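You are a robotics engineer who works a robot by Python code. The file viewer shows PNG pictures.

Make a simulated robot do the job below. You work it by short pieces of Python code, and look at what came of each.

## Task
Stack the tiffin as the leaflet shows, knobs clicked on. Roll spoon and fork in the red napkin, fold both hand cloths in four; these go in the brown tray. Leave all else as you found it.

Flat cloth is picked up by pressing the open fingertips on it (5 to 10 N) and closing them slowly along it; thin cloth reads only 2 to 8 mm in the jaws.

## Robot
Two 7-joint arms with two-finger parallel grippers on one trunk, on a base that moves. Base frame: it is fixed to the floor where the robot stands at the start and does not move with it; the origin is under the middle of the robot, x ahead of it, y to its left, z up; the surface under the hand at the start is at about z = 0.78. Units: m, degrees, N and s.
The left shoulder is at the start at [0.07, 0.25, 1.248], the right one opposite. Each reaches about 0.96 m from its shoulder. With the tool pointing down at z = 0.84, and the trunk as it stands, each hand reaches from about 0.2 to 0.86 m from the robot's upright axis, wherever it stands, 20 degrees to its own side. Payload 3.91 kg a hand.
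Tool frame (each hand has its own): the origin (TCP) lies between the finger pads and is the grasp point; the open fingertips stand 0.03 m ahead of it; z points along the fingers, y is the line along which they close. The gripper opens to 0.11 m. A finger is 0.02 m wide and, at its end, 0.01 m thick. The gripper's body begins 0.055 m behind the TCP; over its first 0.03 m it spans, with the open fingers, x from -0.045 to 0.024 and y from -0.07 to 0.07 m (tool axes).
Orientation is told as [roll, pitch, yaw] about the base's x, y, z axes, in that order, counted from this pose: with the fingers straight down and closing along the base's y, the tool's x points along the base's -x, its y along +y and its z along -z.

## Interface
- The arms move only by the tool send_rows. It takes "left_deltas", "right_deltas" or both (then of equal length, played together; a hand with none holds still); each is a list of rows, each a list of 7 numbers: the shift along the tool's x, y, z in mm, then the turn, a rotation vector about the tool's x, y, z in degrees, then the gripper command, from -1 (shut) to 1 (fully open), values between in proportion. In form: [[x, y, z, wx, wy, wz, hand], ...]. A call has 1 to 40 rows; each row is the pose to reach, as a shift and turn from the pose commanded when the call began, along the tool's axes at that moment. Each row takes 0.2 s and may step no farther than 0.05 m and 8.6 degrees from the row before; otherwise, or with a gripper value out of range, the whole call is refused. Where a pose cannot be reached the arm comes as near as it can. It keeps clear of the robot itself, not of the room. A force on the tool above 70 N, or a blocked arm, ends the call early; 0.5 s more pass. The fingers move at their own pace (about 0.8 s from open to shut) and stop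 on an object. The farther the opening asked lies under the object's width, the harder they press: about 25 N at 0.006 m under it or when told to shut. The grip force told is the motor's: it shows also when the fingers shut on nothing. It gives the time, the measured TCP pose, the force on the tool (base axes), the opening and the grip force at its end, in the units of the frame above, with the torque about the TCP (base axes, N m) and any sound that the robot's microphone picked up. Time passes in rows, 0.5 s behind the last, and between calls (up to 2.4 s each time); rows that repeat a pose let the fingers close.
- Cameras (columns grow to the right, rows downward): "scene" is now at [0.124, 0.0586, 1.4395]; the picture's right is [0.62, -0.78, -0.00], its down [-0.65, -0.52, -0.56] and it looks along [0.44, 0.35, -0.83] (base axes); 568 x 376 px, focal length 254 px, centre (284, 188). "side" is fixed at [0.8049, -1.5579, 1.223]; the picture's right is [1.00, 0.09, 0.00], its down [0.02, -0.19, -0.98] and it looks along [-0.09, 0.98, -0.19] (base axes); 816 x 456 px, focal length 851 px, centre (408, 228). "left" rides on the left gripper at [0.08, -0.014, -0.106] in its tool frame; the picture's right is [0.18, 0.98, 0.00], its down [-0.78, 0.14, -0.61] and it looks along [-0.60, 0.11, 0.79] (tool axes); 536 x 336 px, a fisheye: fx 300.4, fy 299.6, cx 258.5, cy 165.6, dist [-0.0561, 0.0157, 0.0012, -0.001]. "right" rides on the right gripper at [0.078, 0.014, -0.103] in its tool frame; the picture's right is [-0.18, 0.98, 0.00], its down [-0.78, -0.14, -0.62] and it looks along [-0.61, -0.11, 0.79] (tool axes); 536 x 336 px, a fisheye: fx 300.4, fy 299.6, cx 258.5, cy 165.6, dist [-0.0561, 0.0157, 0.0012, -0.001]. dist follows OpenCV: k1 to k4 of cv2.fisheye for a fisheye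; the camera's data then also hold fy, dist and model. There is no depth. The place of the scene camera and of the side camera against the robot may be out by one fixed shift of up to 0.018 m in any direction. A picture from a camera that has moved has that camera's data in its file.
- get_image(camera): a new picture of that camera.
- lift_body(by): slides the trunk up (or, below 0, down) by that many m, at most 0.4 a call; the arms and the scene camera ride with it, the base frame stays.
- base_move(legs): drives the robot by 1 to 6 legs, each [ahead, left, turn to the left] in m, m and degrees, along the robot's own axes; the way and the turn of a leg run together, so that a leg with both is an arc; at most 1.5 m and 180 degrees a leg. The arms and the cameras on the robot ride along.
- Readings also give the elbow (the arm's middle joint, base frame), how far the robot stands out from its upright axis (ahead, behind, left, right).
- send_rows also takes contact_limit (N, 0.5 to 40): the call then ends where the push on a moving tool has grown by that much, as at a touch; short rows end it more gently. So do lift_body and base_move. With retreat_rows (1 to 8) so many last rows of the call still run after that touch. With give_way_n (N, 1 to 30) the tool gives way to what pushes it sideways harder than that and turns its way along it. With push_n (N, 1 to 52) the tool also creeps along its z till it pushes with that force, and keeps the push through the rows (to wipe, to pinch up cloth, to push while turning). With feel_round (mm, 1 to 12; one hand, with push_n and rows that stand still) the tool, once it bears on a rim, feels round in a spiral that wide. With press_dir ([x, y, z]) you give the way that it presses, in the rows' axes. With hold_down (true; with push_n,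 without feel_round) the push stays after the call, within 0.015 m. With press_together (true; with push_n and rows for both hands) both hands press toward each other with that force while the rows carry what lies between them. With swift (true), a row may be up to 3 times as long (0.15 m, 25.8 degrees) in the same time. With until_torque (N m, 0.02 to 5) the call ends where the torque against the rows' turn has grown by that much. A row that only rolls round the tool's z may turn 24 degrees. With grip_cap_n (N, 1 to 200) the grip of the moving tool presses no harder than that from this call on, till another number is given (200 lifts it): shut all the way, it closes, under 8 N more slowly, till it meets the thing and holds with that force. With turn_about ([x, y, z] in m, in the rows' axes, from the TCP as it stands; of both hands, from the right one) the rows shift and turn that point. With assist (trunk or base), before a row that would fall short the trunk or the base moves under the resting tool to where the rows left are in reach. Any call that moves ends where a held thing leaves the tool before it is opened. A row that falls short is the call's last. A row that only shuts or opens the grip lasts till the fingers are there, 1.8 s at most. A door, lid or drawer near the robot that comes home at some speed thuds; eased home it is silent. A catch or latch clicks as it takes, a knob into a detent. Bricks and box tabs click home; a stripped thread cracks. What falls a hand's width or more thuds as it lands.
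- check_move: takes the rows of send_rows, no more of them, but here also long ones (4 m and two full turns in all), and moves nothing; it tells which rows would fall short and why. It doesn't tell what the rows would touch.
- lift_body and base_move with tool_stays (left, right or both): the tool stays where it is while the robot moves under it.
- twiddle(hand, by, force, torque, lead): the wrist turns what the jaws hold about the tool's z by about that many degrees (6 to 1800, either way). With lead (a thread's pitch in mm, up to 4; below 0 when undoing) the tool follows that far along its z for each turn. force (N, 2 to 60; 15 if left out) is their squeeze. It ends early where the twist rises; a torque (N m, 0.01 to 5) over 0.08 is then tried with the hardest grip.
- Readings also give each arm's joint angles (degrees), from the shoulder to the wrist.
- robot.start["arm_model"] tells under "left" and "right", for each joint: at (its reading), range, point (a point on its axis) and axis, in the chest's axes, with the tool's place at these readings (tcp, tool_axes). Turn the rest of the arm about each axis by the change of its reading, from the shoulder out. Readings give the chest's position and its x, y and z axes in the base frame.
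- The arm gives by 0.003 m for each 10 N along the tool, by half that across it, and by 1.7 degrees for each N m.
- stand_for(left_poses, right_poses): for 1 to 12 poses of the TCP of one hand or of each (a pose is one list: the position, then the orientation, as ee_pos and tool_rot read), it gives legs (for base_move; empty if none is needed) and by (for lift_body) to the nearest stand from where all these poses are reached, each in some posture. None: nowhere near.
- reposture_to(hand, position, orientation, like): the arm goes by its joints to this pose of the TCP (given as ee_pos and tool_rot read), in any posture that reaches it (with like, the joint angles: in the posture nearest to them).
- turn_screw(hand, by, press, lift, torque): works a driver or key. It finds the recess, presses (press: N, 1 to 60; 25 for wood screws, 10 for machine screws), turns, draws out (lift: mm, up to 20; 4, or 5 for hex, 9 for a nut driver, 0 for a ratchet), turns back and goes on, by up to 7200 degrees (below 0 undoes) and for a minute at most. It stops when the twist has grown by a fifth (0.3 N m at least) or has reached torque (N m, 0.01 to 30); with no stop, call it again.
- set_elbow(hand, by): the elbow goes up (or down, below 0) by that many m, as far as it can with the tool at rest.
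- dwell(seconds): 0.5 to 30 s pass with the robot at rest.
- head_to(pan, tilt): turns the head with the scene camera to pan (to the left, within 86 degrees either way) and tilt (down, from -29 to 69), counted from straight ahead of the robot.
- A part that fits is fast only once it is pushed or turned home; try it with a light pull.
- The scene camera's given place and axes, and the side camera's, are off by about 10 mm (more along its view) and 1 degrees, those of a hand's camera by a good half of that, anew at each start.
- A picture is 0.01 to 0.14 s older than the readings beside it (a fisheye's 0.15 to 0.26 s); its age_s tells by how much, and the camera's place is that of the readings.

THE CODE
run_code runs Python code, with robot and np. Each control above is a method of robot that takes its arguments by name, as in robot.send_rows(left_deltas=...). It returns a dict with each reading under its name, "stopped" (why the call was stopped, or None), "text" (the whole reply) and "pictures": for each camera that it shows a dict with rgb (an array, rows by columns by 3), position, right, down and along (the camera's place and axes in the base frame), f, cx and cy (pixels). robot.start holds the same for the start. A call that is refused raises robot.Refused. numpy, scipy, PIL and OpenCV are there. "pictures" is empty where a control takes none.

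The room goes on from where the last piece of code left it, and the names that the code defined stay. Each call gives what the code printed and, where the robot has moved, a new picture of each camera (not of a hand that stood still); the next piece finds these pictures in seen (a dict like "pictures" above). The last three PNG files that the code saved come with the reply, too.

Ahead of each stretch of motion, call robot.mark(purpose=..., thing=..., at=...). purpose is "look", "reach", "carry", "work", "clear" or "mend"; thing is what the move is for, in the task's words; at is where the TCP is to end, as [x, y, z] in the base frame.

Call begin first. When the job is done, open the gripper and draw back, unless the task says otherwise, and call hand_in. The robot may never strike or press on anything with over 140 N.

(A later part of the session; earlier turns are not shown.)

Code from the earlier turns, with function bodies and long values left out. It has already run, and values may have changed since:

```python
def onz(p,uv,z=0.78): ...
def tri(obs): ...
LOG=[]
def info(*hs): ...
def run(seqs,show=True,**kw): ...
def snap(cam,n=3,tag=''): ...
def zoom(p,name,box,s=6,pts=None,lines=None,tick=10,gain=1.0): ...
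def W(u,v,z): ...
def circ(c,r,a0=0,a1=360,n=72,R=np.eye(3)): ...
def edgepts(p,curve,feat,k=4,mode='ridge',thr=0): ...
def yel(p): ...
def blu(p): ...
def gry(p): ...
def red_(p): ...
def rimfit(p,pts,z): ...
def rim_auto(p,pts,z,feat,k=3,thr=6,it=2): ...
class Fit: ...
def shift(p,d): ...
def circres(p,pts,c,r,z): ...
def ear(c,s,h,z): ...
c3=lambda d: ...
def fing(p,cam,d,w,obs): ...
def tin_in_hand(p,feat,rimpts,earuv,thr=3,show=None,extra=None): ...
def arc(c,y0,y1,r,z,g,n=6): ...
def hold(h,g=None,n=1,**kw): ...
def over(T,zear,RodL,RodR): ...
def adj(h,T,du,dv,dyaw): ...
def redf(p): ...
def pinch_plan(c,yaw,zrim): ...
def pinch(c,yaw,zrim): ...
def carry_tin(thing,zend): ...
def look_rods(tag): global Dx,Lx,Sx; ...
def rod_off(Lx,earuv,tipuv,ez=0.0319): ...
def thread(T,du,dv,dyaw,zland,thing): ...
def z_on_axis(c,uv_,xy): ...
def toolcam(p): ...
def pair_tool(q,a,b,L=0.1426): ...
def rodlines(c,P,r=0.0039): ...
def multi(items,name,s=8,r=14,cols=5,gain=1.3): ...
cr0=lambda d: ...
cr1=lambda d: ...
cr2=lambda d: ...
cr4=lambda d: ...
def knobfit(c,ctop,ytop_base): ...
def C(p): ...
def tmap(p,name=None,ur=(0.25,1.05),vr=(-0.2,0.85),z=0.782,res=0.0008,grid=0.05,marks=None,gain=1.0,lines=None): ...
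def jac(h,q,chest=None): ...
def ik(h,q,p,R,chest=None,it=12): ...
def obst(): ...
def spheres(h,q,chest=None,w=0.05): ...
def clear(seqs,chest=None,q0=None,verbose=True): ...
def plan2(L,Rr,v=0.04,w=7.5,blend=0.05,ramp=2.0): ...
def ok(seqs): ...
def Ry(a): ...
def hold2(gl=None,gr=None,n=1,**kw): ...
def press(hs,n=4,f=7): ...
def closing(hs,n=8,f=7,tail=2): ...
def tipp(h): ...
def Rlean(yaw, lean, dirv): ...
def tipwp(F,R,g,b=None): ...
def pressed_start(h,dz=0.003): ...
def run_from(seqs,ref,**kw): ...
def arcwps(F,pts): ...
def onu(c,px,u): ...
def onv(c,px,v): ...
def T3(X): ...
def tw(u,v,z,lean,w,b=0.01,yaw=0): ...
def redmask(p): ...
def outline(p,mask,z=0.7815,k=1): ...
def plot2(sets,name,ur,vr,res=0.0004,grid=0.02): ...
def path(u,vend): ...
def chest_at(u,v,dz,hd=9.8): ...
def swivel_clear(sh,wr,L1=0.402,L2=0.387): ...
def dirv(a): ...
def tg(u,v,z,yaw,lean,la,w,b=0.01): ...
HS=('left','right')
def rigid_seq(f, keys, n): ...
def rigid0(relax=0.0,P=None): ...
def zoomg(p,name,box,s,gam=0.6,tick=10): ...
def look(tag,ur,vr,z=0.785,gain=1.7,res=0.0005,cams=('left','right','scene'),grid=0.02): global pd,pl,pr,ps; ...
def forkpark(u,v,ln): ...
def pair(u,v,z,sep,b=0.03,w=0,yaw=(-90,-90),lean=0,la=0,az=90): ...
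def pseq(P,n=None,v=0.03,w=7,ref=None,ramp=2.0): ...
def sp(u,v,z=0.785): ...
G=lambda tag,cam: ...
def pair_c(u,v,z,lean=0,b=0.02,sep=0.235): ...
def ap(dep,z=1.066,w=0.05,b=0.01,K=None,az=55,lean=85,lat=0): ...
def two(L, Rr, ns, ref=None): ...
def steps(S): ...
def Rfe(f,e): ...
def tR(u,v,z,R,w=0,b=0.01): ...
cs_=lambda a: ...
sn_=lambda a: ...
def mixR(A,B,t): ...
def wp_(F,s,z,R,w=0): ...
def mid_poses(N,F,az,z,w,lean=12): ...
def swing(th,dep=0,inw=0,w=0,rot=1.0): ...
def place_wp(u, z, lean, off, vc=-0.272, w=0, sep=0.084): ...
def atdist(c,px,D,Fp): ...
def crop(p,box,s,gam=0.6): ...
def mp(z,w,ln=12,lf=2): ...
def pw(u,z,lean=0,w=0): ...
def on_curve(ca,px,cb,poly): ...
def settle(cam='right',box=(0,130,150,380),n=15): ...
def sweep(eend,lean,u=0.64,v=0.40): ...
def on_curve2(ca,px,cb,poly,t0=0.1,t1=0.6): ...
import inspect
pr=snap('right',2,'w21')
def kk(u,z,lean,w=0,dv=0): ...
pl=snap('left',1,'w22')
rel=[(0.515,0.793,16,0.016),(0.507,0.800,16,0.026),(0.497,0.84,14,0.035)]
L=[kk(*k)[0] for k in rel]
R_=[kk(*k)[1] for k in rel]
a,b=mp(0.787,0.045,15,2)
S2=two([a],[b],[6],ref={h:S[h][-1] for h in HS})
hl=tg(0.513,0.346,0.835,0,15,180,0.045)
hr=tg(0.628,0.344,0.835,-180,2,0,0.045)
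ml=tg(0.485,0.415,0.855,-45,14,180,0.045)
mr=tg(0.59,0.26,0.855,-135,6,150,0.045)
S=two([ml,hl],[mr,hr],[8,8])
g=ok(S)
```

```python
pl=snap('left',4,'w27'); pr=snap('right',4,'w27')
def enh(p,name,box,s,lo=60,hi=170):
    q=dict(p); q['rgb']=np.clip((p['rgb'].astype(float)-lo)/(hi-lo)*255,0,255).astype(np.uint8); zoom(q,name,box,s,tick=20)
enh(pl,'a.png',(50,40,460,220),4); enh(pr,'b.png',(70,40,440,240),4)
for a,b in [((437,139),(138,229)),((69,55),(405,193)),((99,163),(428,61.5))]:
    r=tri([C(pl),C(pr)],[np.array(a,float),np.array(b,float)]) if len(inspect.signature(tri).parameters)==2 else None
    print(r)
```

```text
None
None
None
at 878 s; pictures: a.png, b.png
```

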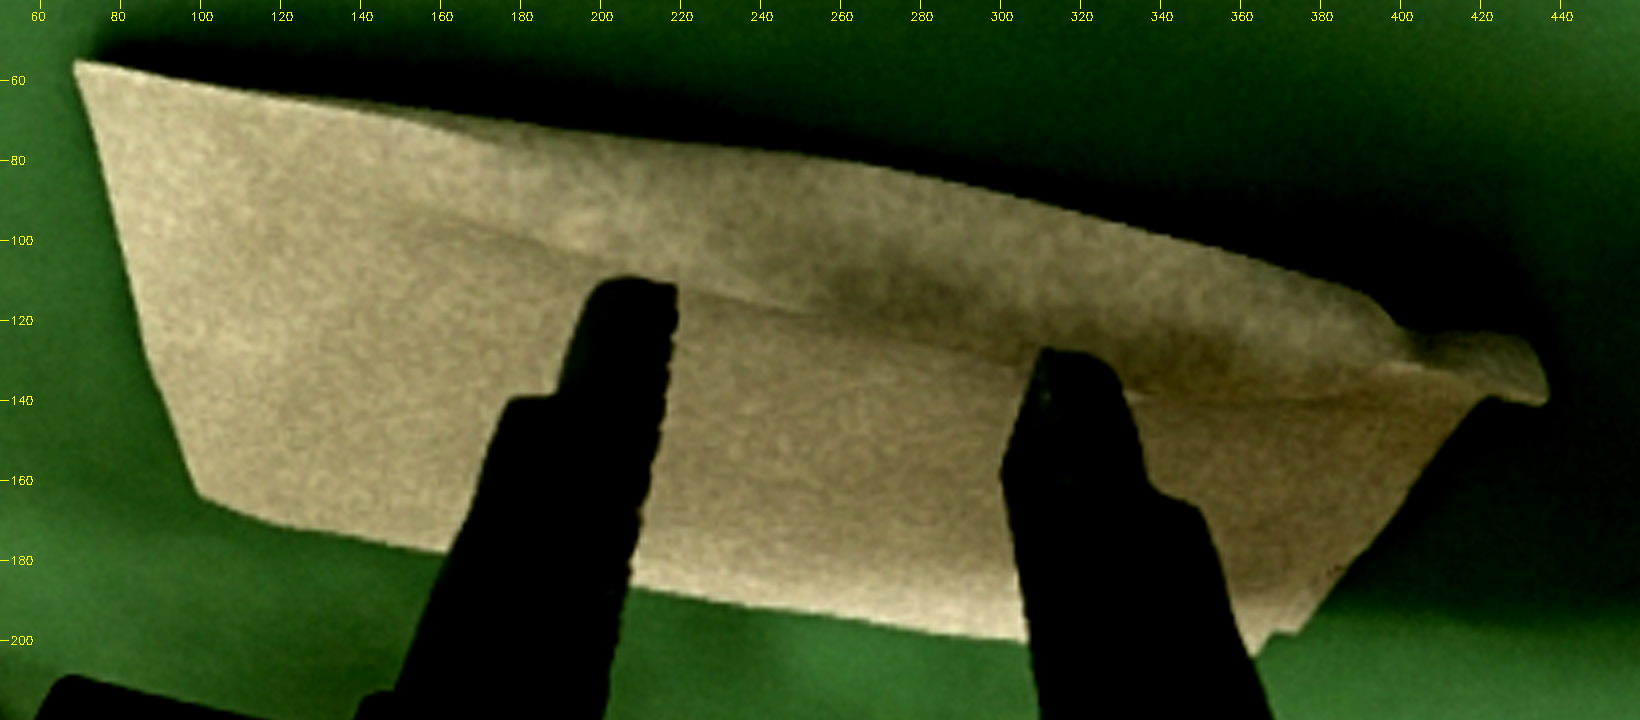

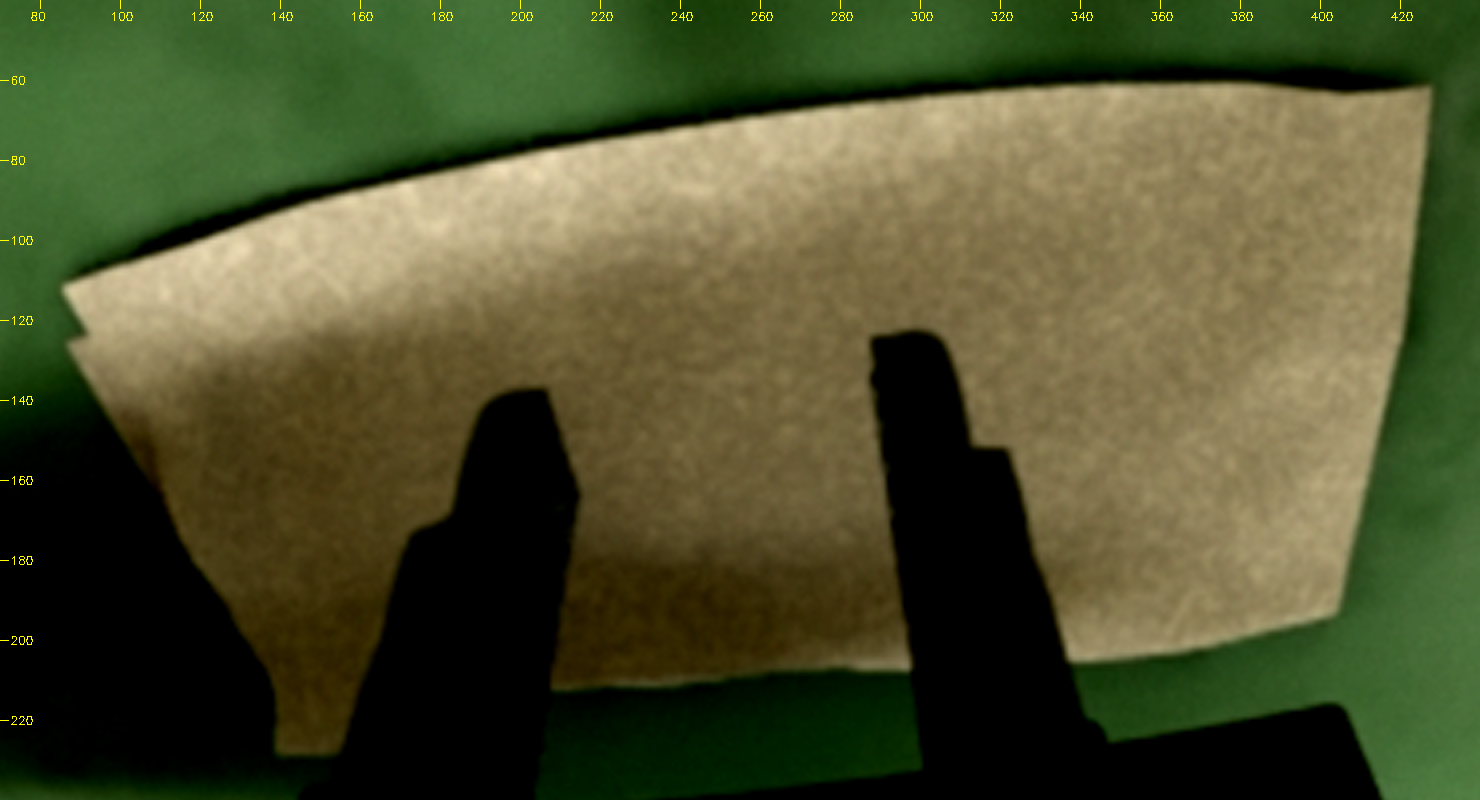

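```python
for nm,a,b in [('left loop',(437,140),(138,229)),('fold right',(69,55),(405,193)),('hem right',(99,163),(428,61.5)),('hem left top',(363,204),(85,112)),('hem left bot',(374,198),(86,125))]:
    X,e=tri([(C(pl),np.array(a,float)),(C(pr),np.array(b,float))]); print(nm,T3(X),e)
# crest: sweep height, both rays' u
for z in (0.784,0.79,0.795,0.80,0.805):
    print(z,'crest L',T3(onz(C(pl),np.array([265,119.]),z)),'crest R',T3(onz(C(pr),np.array([250,209.5]),z)),'edge L',T3(onz(C(pl),np.array([272,81.]),z)))
print('hem mid',T3(onz(C(pr),np.array([240,70.]),0.783)),T3(onz(C(pl),np.array([255,194.]),0.783)))
```

```text
left loop [0.5195 0.4803 0.7992] [array([1.1, 0.9]), array([ 0.8, -0.6])]
fold right [0.5086 0.2091 0.7863] [array([ 1.4, -0.4]), array([1. , 0.4])]
hem right [0.6438 0.2017 0.7794] [array([ 1.9, -0.5]), array([2.5, 0.7])]
hem left top [0.6482 0.4808 0.7794] [array([0.7, 0.6]), array([ 1.1, -0.7])]
hem left bot [0.6355 0.4878 0.7783] [array([0.5, 0.5]), array([ 0.7, -0.5])]
0.784 crest L [0.5483 0.3526 0.784 ] crest R [0.5156 0.3655 0.784 ] edge L [0.5143 0.3504 0.784 ]
0.79 crest L [0.5427 0.3517 0.79  ] crest R [0.5223 0.3641 0.79  ] edge L [0.51   0.3497 0.79  ]
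0.795 crest L [0.538 0.351 0.795] crest R [0.5278 0.363  0.795 ] edge L [0.5064 0.349  0.795 ]
0.8 crest L [0.5333 0.3503 0.8   ] crest R [0.5333 0.3619 0.8   ] edge L [0.5028 0.3484 0.8   ]
0.805 crest L [0.5286 0.3496 0.805 ] crest R [0.5389 0.3608 0.805 ] edge L [0.4992 0.3477 0.805 ]
hem mid [0.6532 0.3465 0.783 ] [0.6497 0.3627 0.783 ]
at 878 s; pictures: none, as the robot has not moved
```

```python
az=0.0; N=np.array([0.525,0.3425]); Fq=np.array([0.620,0.3445])
robot.mark(purpose='reach',thing='white hand cloth',at=[float(x) for x in W(0.572,0.344,0.816)])
a,b=mp(0.7835,0.045,15,2); a=mp(0.7845,0.045,15,2)[0]
L=[tg(0.534,0.343,0.804,0,15,180,0.045),a]; R_=[tg(0.626,0.3445,0.803,-180,2,0,0.045),b]
S=two(L,R_,[4,4]); steps(S); g=ok(S); print(g)
if g:
    run(S,show=False); info()
    press(['left','right'],5,6.5)
    for h in HS: print(h,T3(tipp(h)))
    look('w28',(0.46,0.72),(0.17,0.53),z=0.784,gain=1.0,res=0.0006,cams=('left','right'))
```

```text
left n 8 max step 0.013 0.0
right n 8 max step 0.011 0.1
[0.112, 0.104, 0.096, 0.092, 0.091, 0.092, 0.094, 0.095]
clear {('left', 'table'): (0.077, 7), ('right', 'leaflet'): (0.084, 7, 5), ('right', 'table'): (0.08, 7), 'arms': (0.018, 4, (19, 19))} ik err 0.0002 {'left': array([ 29.,  21., -84., 103.,  17., -84.,  82.]), 'right': array([  55.,   13.,  -99.,   81., -121.,   71.,   76.])}
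every row is in reach
True
left p [0.4514, 0.4263, 0.8142] rot [-0.1, -15.0, 9.7] F [0.8, 0.4, 1.9] T [-0.03, 0.06, -0.01] w 0.0436 gf 0.1 
    q [28.8, 20.7, -83.2, 103.6, 16.0, -84.7, 82.0] elbow [0.271, 0.763, 1.036]
right p [0.5538, 0.4454, 0.8133] rot [-0.2, -2.0, -170.0] F [0.6, 0.3, 0.2] T [0.01, 0.07, -0.02] w 0.0442 gf 0.0 
    q [55.4, 12.9, -99.6, 81.5, -120.8, 70.2, 76.4] elbow [0.5218, 0.102, 1.1419]
t 881.2 stopped: None
   > left joints allow a turn about the tool's z of: [170.0, -140.0]
   > right joints allow a turn about the tool's z of: [120.0, -250.0]
left p [0.4521, 0.4259, 0.8127] rot [-0.2, -15.0, 9.8] F [-0.9, 1.1, 7.9] T [-0.06, 0.11, -0.01] w 0.0432 gf 0.1 
    q [28.8, 20.7, -83.2, 103.2, 16.1, -84.3, 81.9] elbow [0.2709, 0.763, 1.0352]
right p [0.5535, 0.4453, 0.81] rot [-0.3, -1.8, -170.0] F [0.7, -0.1, 5.9] T [0.07, 0.0, -0.02] w 0.0442 gf 0.1 
    q [55.1, 12.8, -99.6, 80.8, -121.1, 69.8, 76.2] elbow [0.521, 0.1029, 1.14]
left [0.5258 0.3426 0.7837]
right [0.6203 0.3447 0.78  ]
at 881 s; pictures: scene, right, left, side, c.png
```

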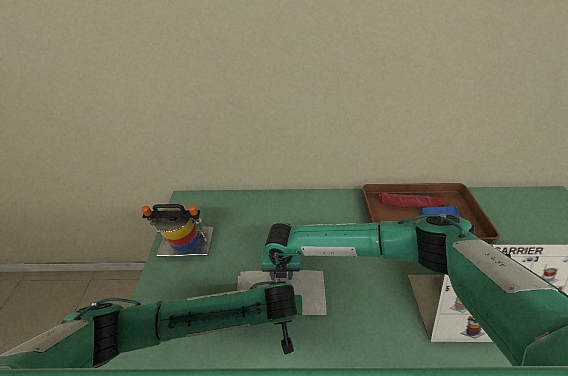

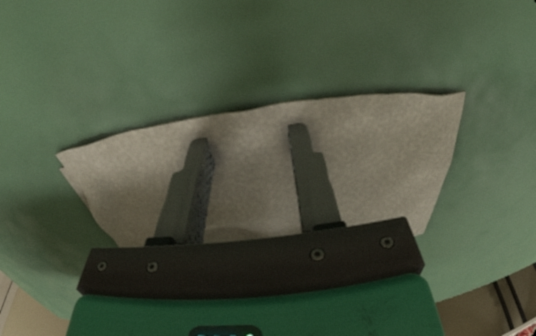

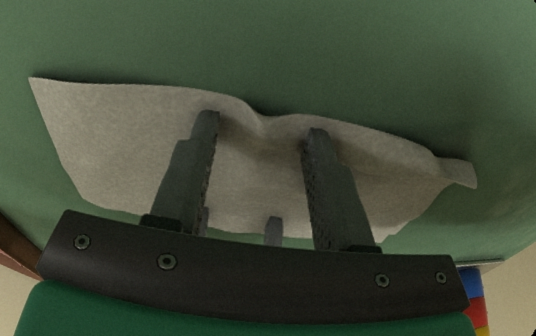

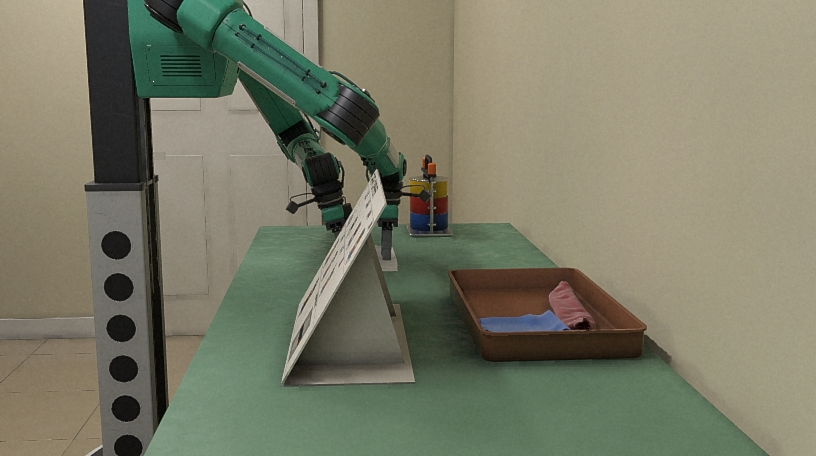

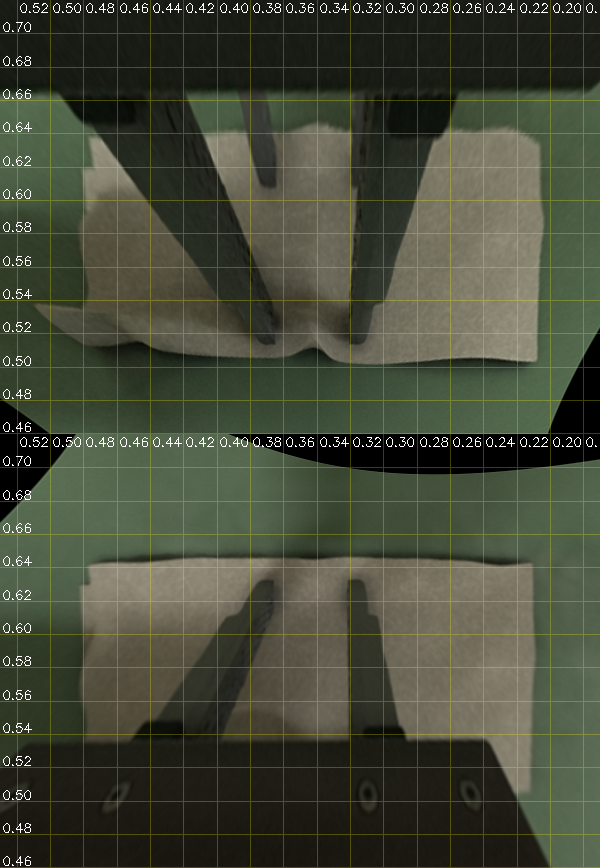

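```python
robot.mark(purpose='work',thing='white hand cloth',at=[float(x) for x in W(0.572,0.344,0.812)])
closing(['left','right'],8,6.5)
for h in HS: print(h,T3(tipp(h)))
```

```text
t 884.1 stopped: None
   > left joints allow a turn about the tool's z of: [170.0, -140.0]
   > right joints allow a turn about the tool's z of: [120.0, -250.0]
left p [0.4526, 0.4258, 0.8126] rot [-0.1, -14.9, 9.7] F [0.6, -0.3, 7.6] T [-0.11, 0.05, -0.02] w 0.0024 gf 24.7 
    q [28.7, 20.6, -83.0, 103.1, 16.1, -84.5, 81.7] elbow [0.2709, 0.7621, 1.0349]
right p [0.5532, 0.4452, 0.81] rot [-0.4, -2.0, -170.2] F [0.6, 0.0, 4.9] T [0.04, 0.04, -0.02] w 0.0024 gf 21.2 
    q [55.0, 12.8, -99.5, 80.9, -120.9, 69.8, 76.2] elbow [0.521, 0.1029, 1.14]
left [0.5262 0.3425 0.7836]
right [0.6199 0.3448 0.78  ]
at 884 s; pictures: scene, right, left, side
```

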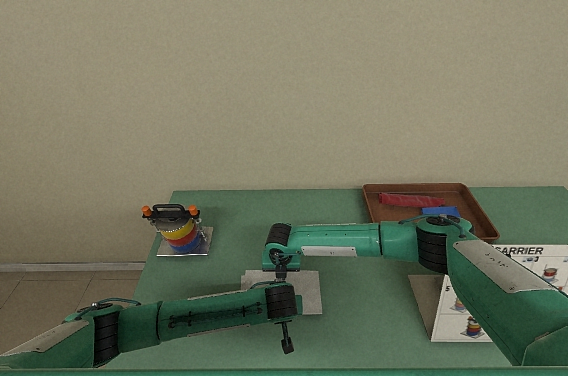

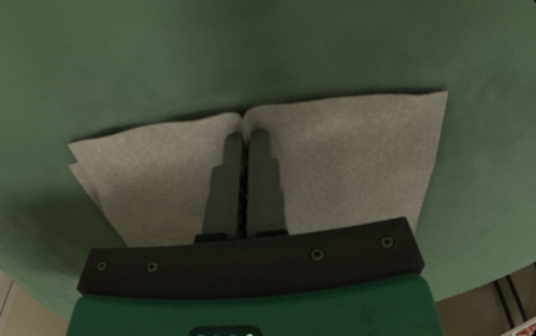

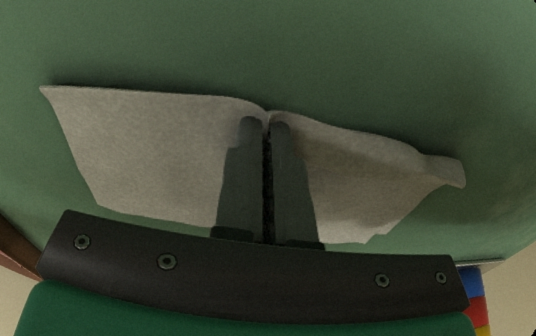

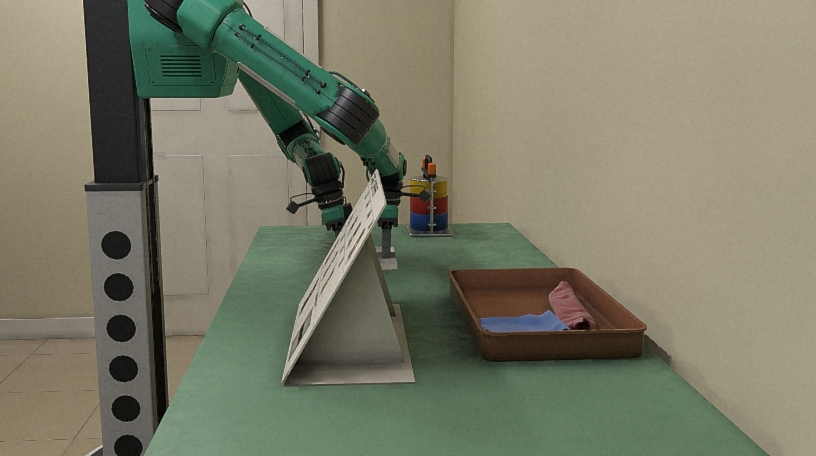

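```python
look('w29',(0.46,0.72),(0.17,0.53),z=0.784,gain=1.3,res=0.0005,cams=('left','right'))
p0=G('w28','right')
enh(p0,'a.png',(40,80,330,250),5,40,150); enh(pr,'b.png',(40,80,330,250),5,40,150)
print([ (p['tag'],p['st']['left_grip_width'],p['st']['right_grip_width']) for p in LOG if p['cam']=='scene' and 0.001<p['st']['right_grip_width']<0.01 ][-60:])
```

```text
[('c16', 0.0018, 0.002), ('c17', 0.0018, 0.002), ('c20', 0.0042, 0.0066), ('c21', 0.0042, 0.002), ('c22', 0.004, 0.0018), ('c22', 0.004, 0.0018), ('c23', 0.004, 0.0018), ('c25', 0.004, 0.0046), ('c26', 0.004, 0.0044), ('c27', 0.004, 0.0044), ('c28', 0.004, 0.0046), ('c29', 0.004, 0.0044), ('r0', 0.004, 0.0044), ('d0', 0.004, 0.0044), ('d0', 0.004, 0.0044), ('d9', 0.002, 0.002), ('d10', 0.002, 0.002), ('d10', 0.002, 0.002), ('d11', 0.002, 0.002), ('d12', 0.002, 0.002), ('d13', 0.002, 0.002), ('d18', 0.0036, 0.0036), ('d19', 0.0036, 0.0036), ('d20', 0.0036, 0.0036), ('d20', 0.0036, 0.0036), ('tmp', 0.0024, 0.0018), ('tmp', 0.0024, 0.0018), ('tmp', 0.0024, 0.0018), ('tmp', 0.0024, 0.0018), ('tmp', 0.0024, 0.0018), ('tmp', 0.0024, 0.0018), ('tmp', 0.0024, 0.0018), ('tmp', 0.0024, 0.0018), ('tmp', 0.0024, 0.0018), ('tmp', 0.0024, 0.0018), ('tmp', 0.0024, 0.0018), ('tmp', 0.0024, 0.0018), ('tmp', 0.0024, 0.0018), ('tmp', 0.0024, 0.0018), ('tmp', 0.0024, 0.0018), ('tmp', 0.0024, 0.0018), ('tmp', 0.0024, 0.0018), ('tmp', 0.0024, 0.0018), ('tmp', 0.0024, 0.0018), ('tmp', 0.0024, 0.0018), ('tmp', 0.0024, 0.0018), ('w11', 0.0024, 0.0018), ('w12', 0.0024, 0.0018), ('w13', 0.0024, 0.0018), ('w13', 0.0024, 0.0018), ('w14', 0.0024, 0.0018), ('w15', 0.0024, 0.0018), ('w18', 0.0, 0.0024), ('w19', 0.0, 0.0024), ('w20', 0.0, 0.0024), ('w21', 0.0024, 0.0024), ('w22', 0.0024, 0.0024), ('w23', 0.0024, 0.0024), ('w24', 0.0024, 0.0024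), ('w29', 0.0024, 0.0024)]
at 884 s; pictures: c.png, a.png, b.png
```

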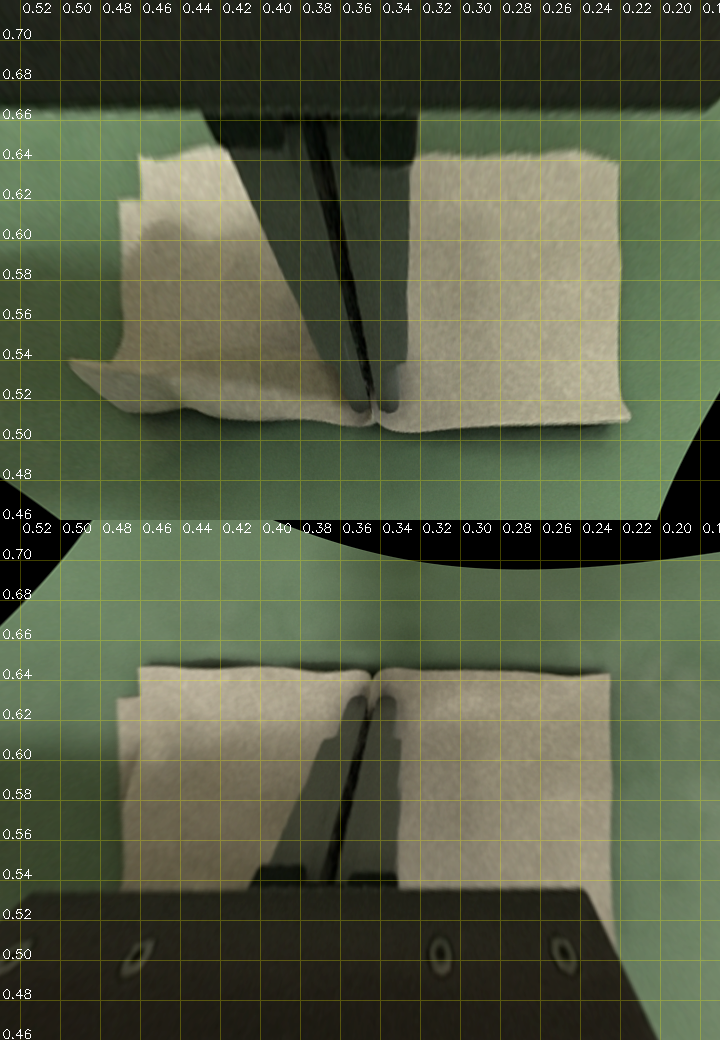

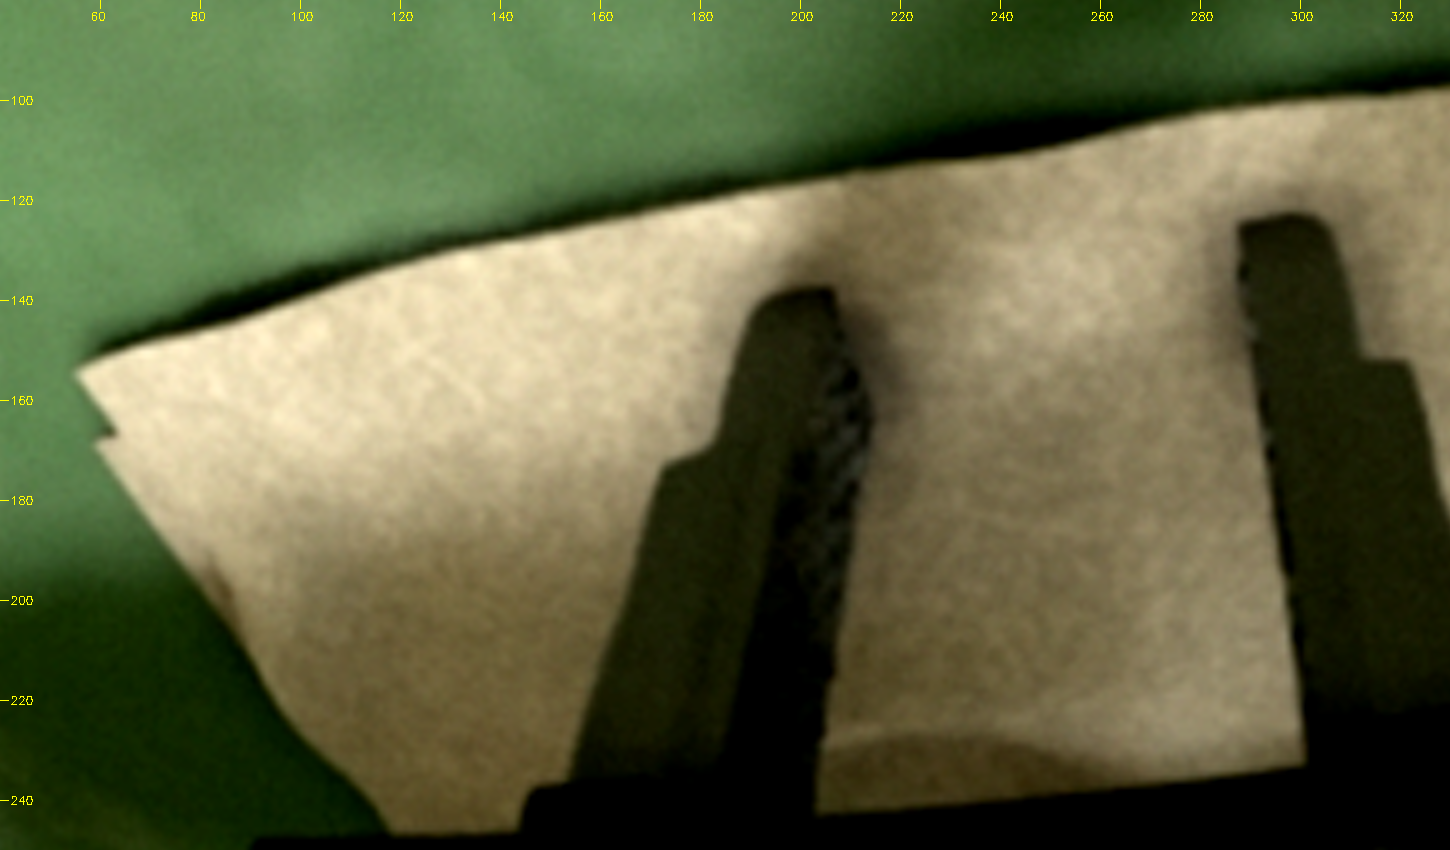

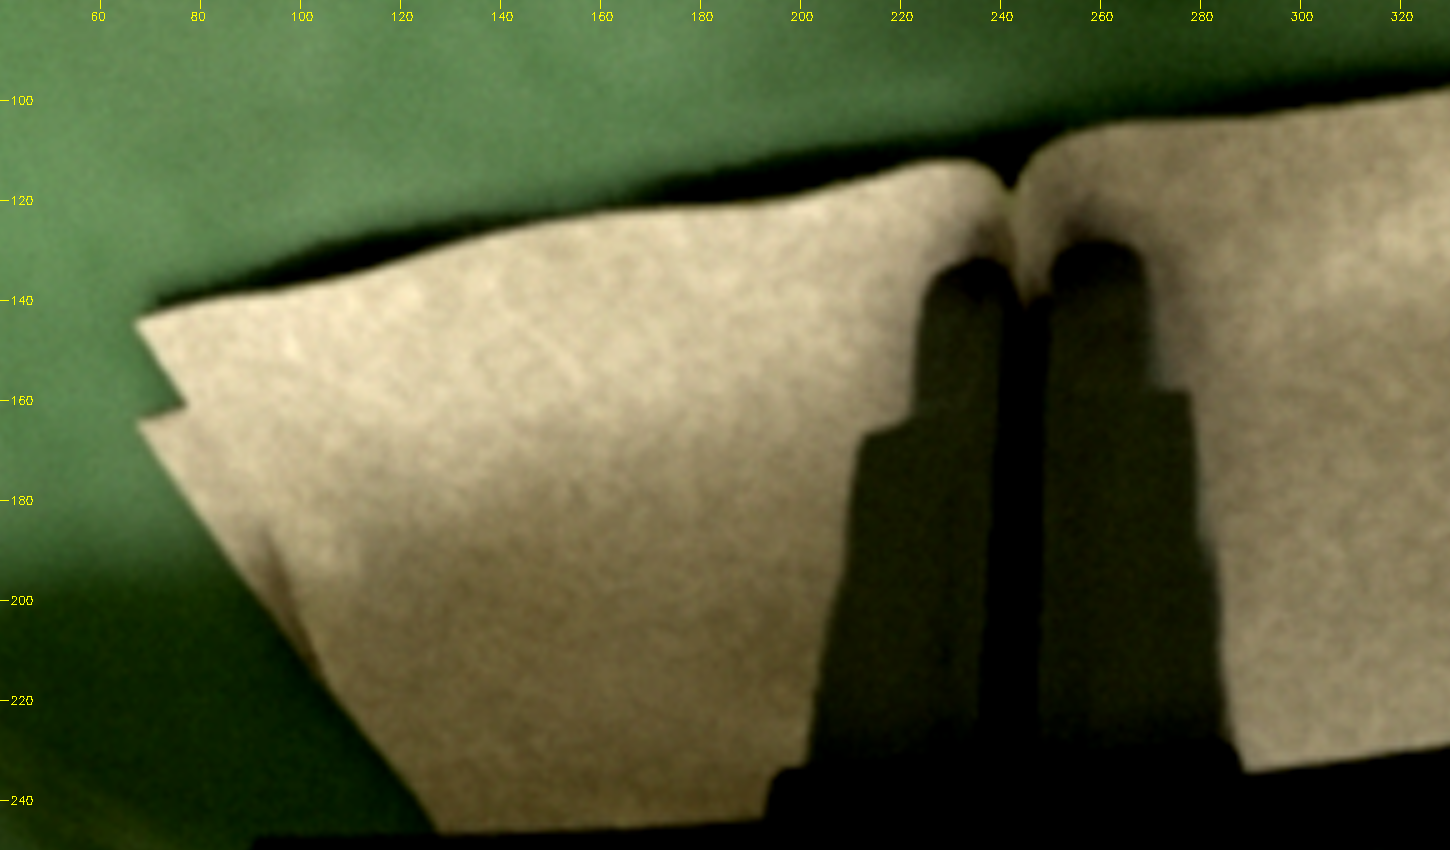

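```python
robot.mark(purpose='work',thing='white hand cloth',at=[float(x) for x in W(0.572,0.344,0.842)])
a=mp(0.8125,0,15,2)[0]; b=mp(0.811,0,15,2)[1]
S=two([a],[b],[4]); steps(S)
run(S)
pl=snap('left',3,'w30'); pr=snap('right',3,'w30')
enh(pl,'a.png',(60,40,460,240),4,20,150); enh(pr,'b.png',(60,40,460,240),4,20,150)
```

```text
left n 4 max step 0.011 0.1
right n 4 max step 0.012 0.2
[0.094, 0.094, 0.095, 0.095]
t 886.0 stopped: None
   > left joints allow a turn about the tool's z of: [170.0, -140.0]
   > right joints allow a turn about the tool's z of: [120.0, -260.0]
left p [0.4513, 0.4251, 0.8388] rot [0.1, -14.9, 9.7] F [0.4, 0.6, 0.9] T [-0.09, 0.06, -0.03] w 0.002 gf 25.3 
    q [29.4, 20.8, -81.9, 106.9, 17.0, -88.4, 81.6] elbow [0.274, 0.764, 1.0379]
right p [0.5536, 0.4455, 0.8386] rot [0.1, -2.1, -170.2] F [0.3, -0.1, 0.0] T [0.06, 0.03, -0.02] w 0.0024 gf 21.2 
    q [57.0, 13.8, -98.6, 84.8, -119.9, 73.0, 77.8] elbow [0.5291, 0.0969, 1.152]
at 886 s; pictures: scene, right, left, side, a.png, b.png
```

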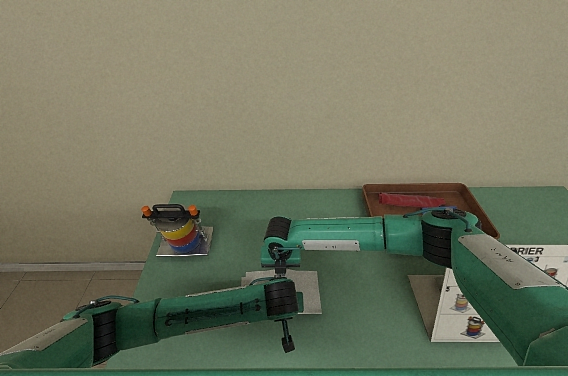

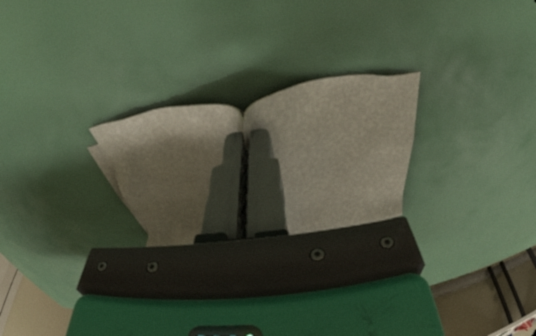

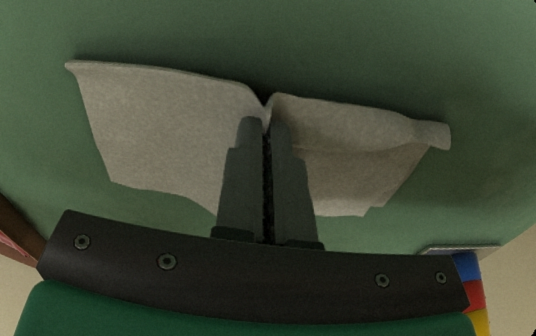

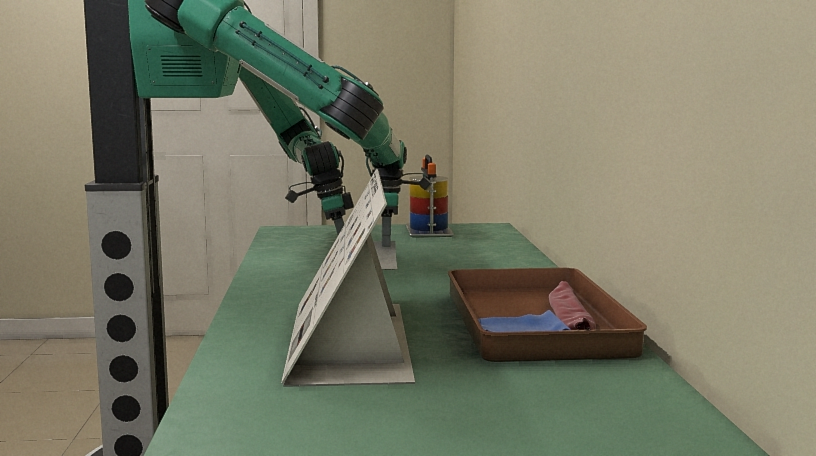

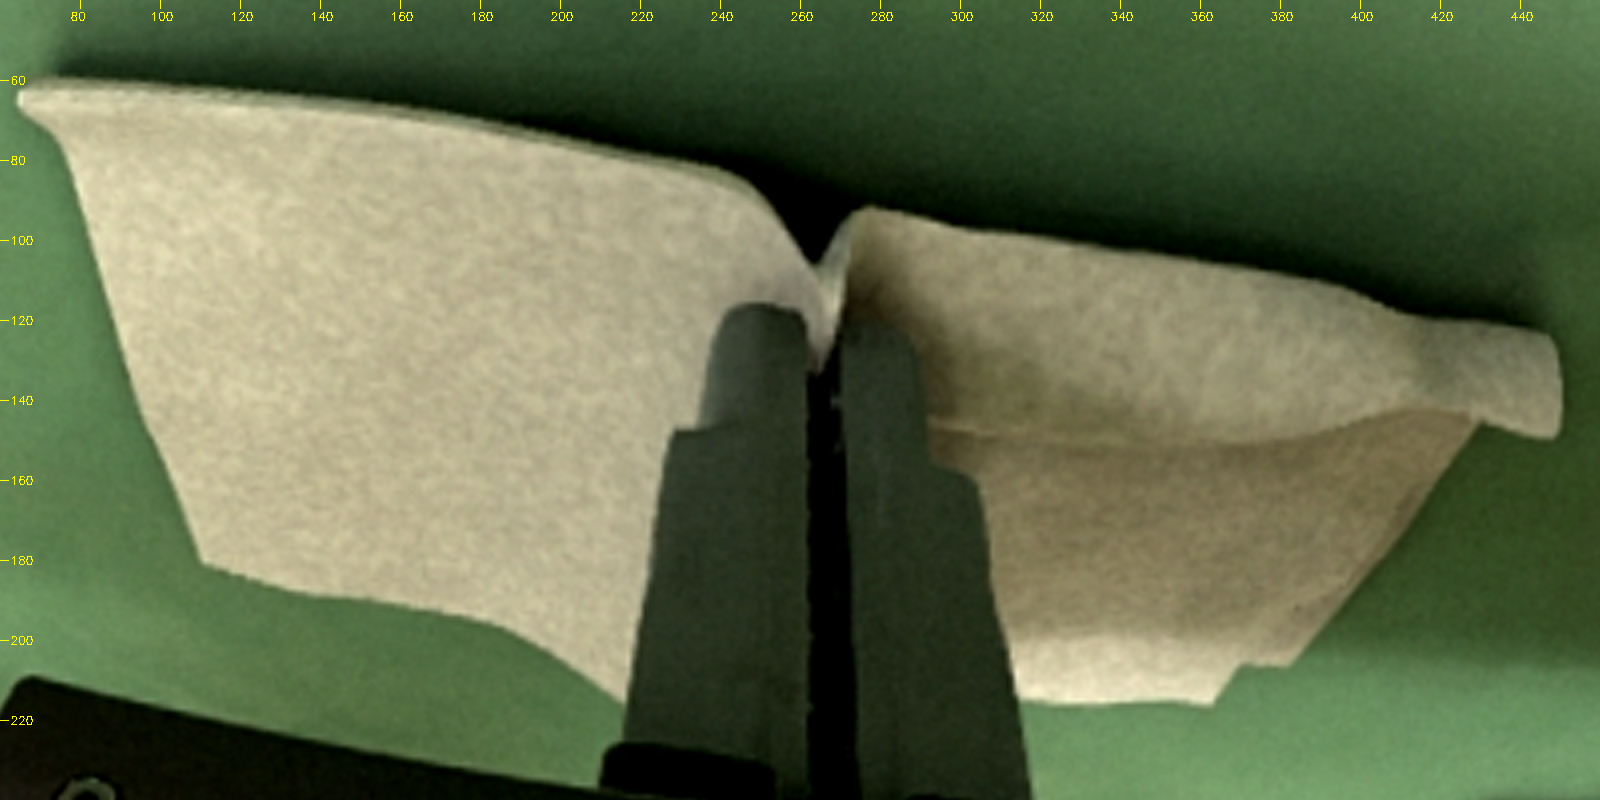

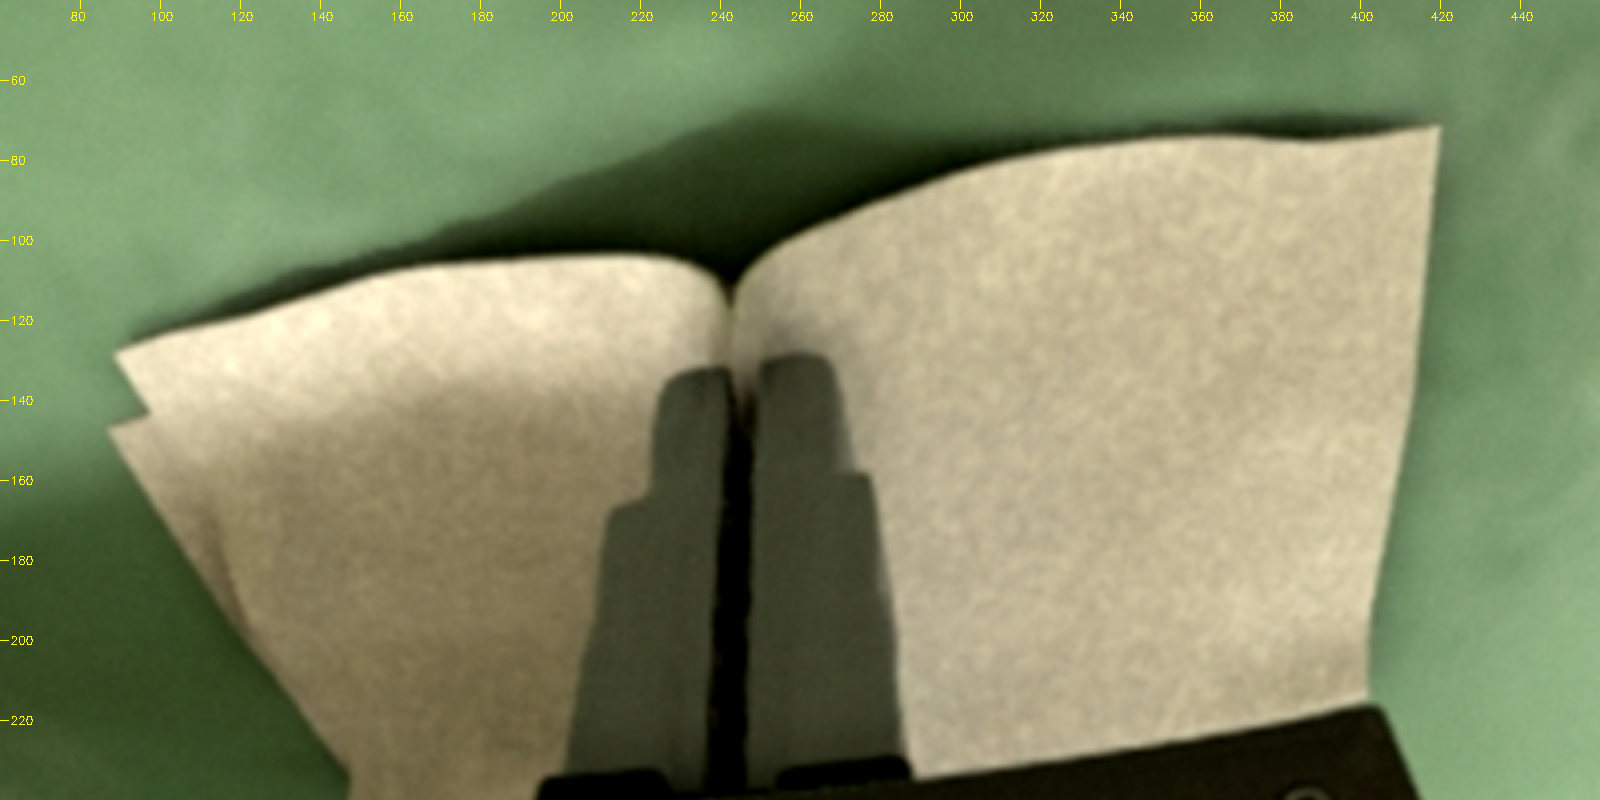

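```python
p1=G('w29','right'); p0=G('w28','right')
for nm,p,t,b,r in [('press',p0,(55,154),(59,168),(465,91)),('shut',p1,(67,144),(67,164),(448,91)),('lift',pr,(88,128),(87,147),(420,71))]:
    print(nm,*[T3(onz(C(p),np.array(x,float),0.783))[:2] for x in (t,b,r)])
for px in [(243,112),(243,105),(220,102),(265,98)]: print(px,T3(onz(C(pr),np.array(px,float),0.782)))
for px in [(263,105),(245,84),(276,91)]: print(px,T3(onz(C(pl),np.array(px,float),0.782)))
pd=snap('side',4,'w30'); enh(pd,'a.png',(350,215,420,285),12,20,200)
ps=snap('scene',5,'w30'); enh(ps,'b.png',(230,250,335,325),9,20,200)
```

```text
press [0.6412 0.4783] [0.6291 0.4829] [0.6425 0.2101]
shut [0.6463 0.4618] [0.6308 0.4726] [0.6425 0.2241]
lift [0.6405 0.4611] [0.6249 0.4714] [0.6426 0.2281]
(243, 112) [0.6271 0.3472 0.782 ]
(243, 105) [0.6321 0.3462 0.782 ]
(220, 102) [0.637  0.3598 0.782 ]
(265, 98) [0.6345 0.3319 0.782 ]
(263, 105) [0.5282 0.3426 0.782 ]
(245, 84) [0.5152 0.3302 0.782 ]
(276, 91) [0.5164 0.3477 0.782 ]
at 886 s; pictures: a.png, b.png
```

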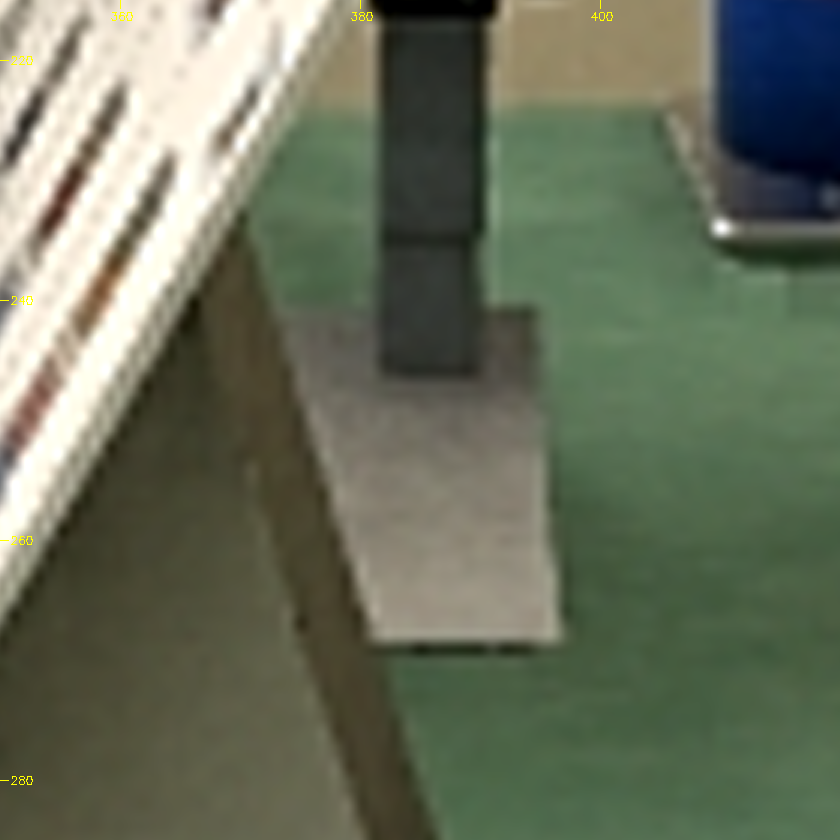

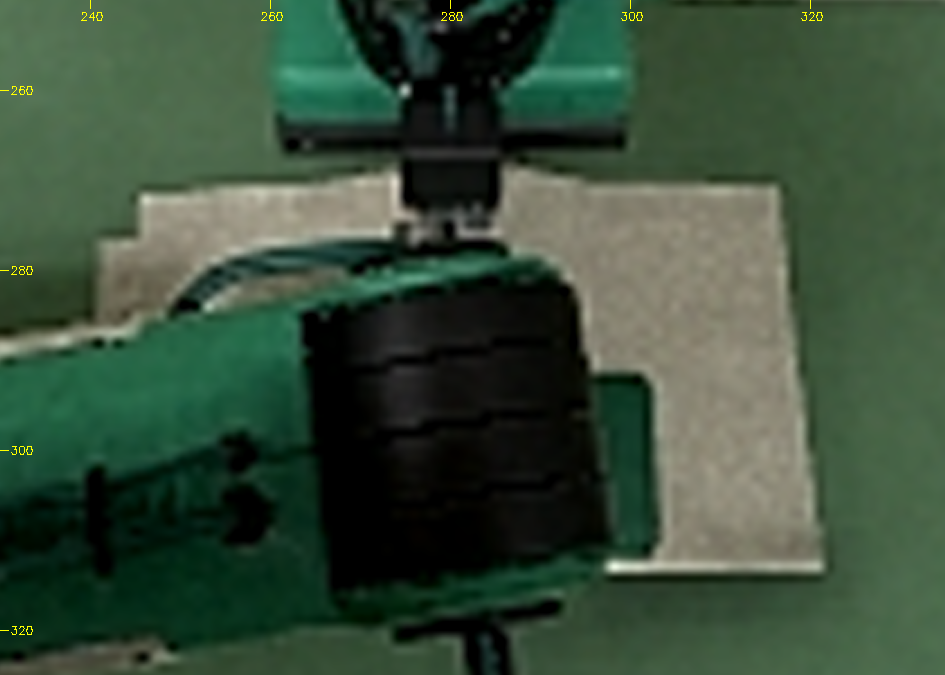

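```python
robot.mark(purpose='work',thing='white hand cloth',at=[float(x) for x in W(0.572,0.344,0.862)])
a=tg(0.525,0.3425,0.822,0,15,180,0); b=tg(0.617,0.3445,0.842,-180,6,0,0)
S=two([a],[b],[4]); steps(S); print(ok(S))
run(S)
pl=snap('left',3,'w31'); pr=snap('right',3,'w31')
enh(pl,'a.png',(60,20,460,240),4,20,150); enh(pr,'b.png',(60,20,460,240),4,10,150)
for px in [(243,112),(243,105)]: print(px,T3(onz(C(pr),np.array(px,float),0.782)))
```

```text
left n 4 max step 0.005 0.1
right n 4 max step 0.012 1.5
[0.095, 0.094, 0.094, 0.094]
clear {('right', 'leaflet'): (0.088, 0, 5), 'arms': (0.022, 0, (19, 19))} ik err 0.0001 {'left': array([ 30.,  21., -81., 108.,  18., -89.,  82.]), 'right': array([  59.,   14.,  -96.,   86., -114.,   77.,   76.])}
every row is in reach
True
t 887.3 stopped: None
   > left joints allow a turn about the tool's z of: [310.0, -140.0]
   > right joints allow a turn about the tool's z of: [130.0, -250.0]
left p [0.4511, 0.4253, 0.8512] rot [0.0, -15.4, 9.7] F [0.9, 1.0, 1.1] T [-0.13, 0.03, -0.03] w 0.002 gf 25.5 
    q [29.6, 21.0, -81.6, 108.7, 16.9, -89.9, 81.8] elbow [0.2761, 0.766, 1.0392]
right p [0.5524, 0.4448, 0.8719] rot [0.1, -6.2, -170.2] F [0.0, -0.3, -0.4] T [0.08, 0.06, -0.03] w 0.0024 gf 20.9 
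    q [59.0, 14.7, -96.3, 87.0, -114.1, 77.0, 76.3] elbow [0.536, 0.093, 1.1649]
(243, 112) [0.6002 0.3516 0.782 ]
(243, 105) [0.6065 0.3503 0.782 ]
at 887 s; pictures: scene, right, left, side, a.png, b.png
```

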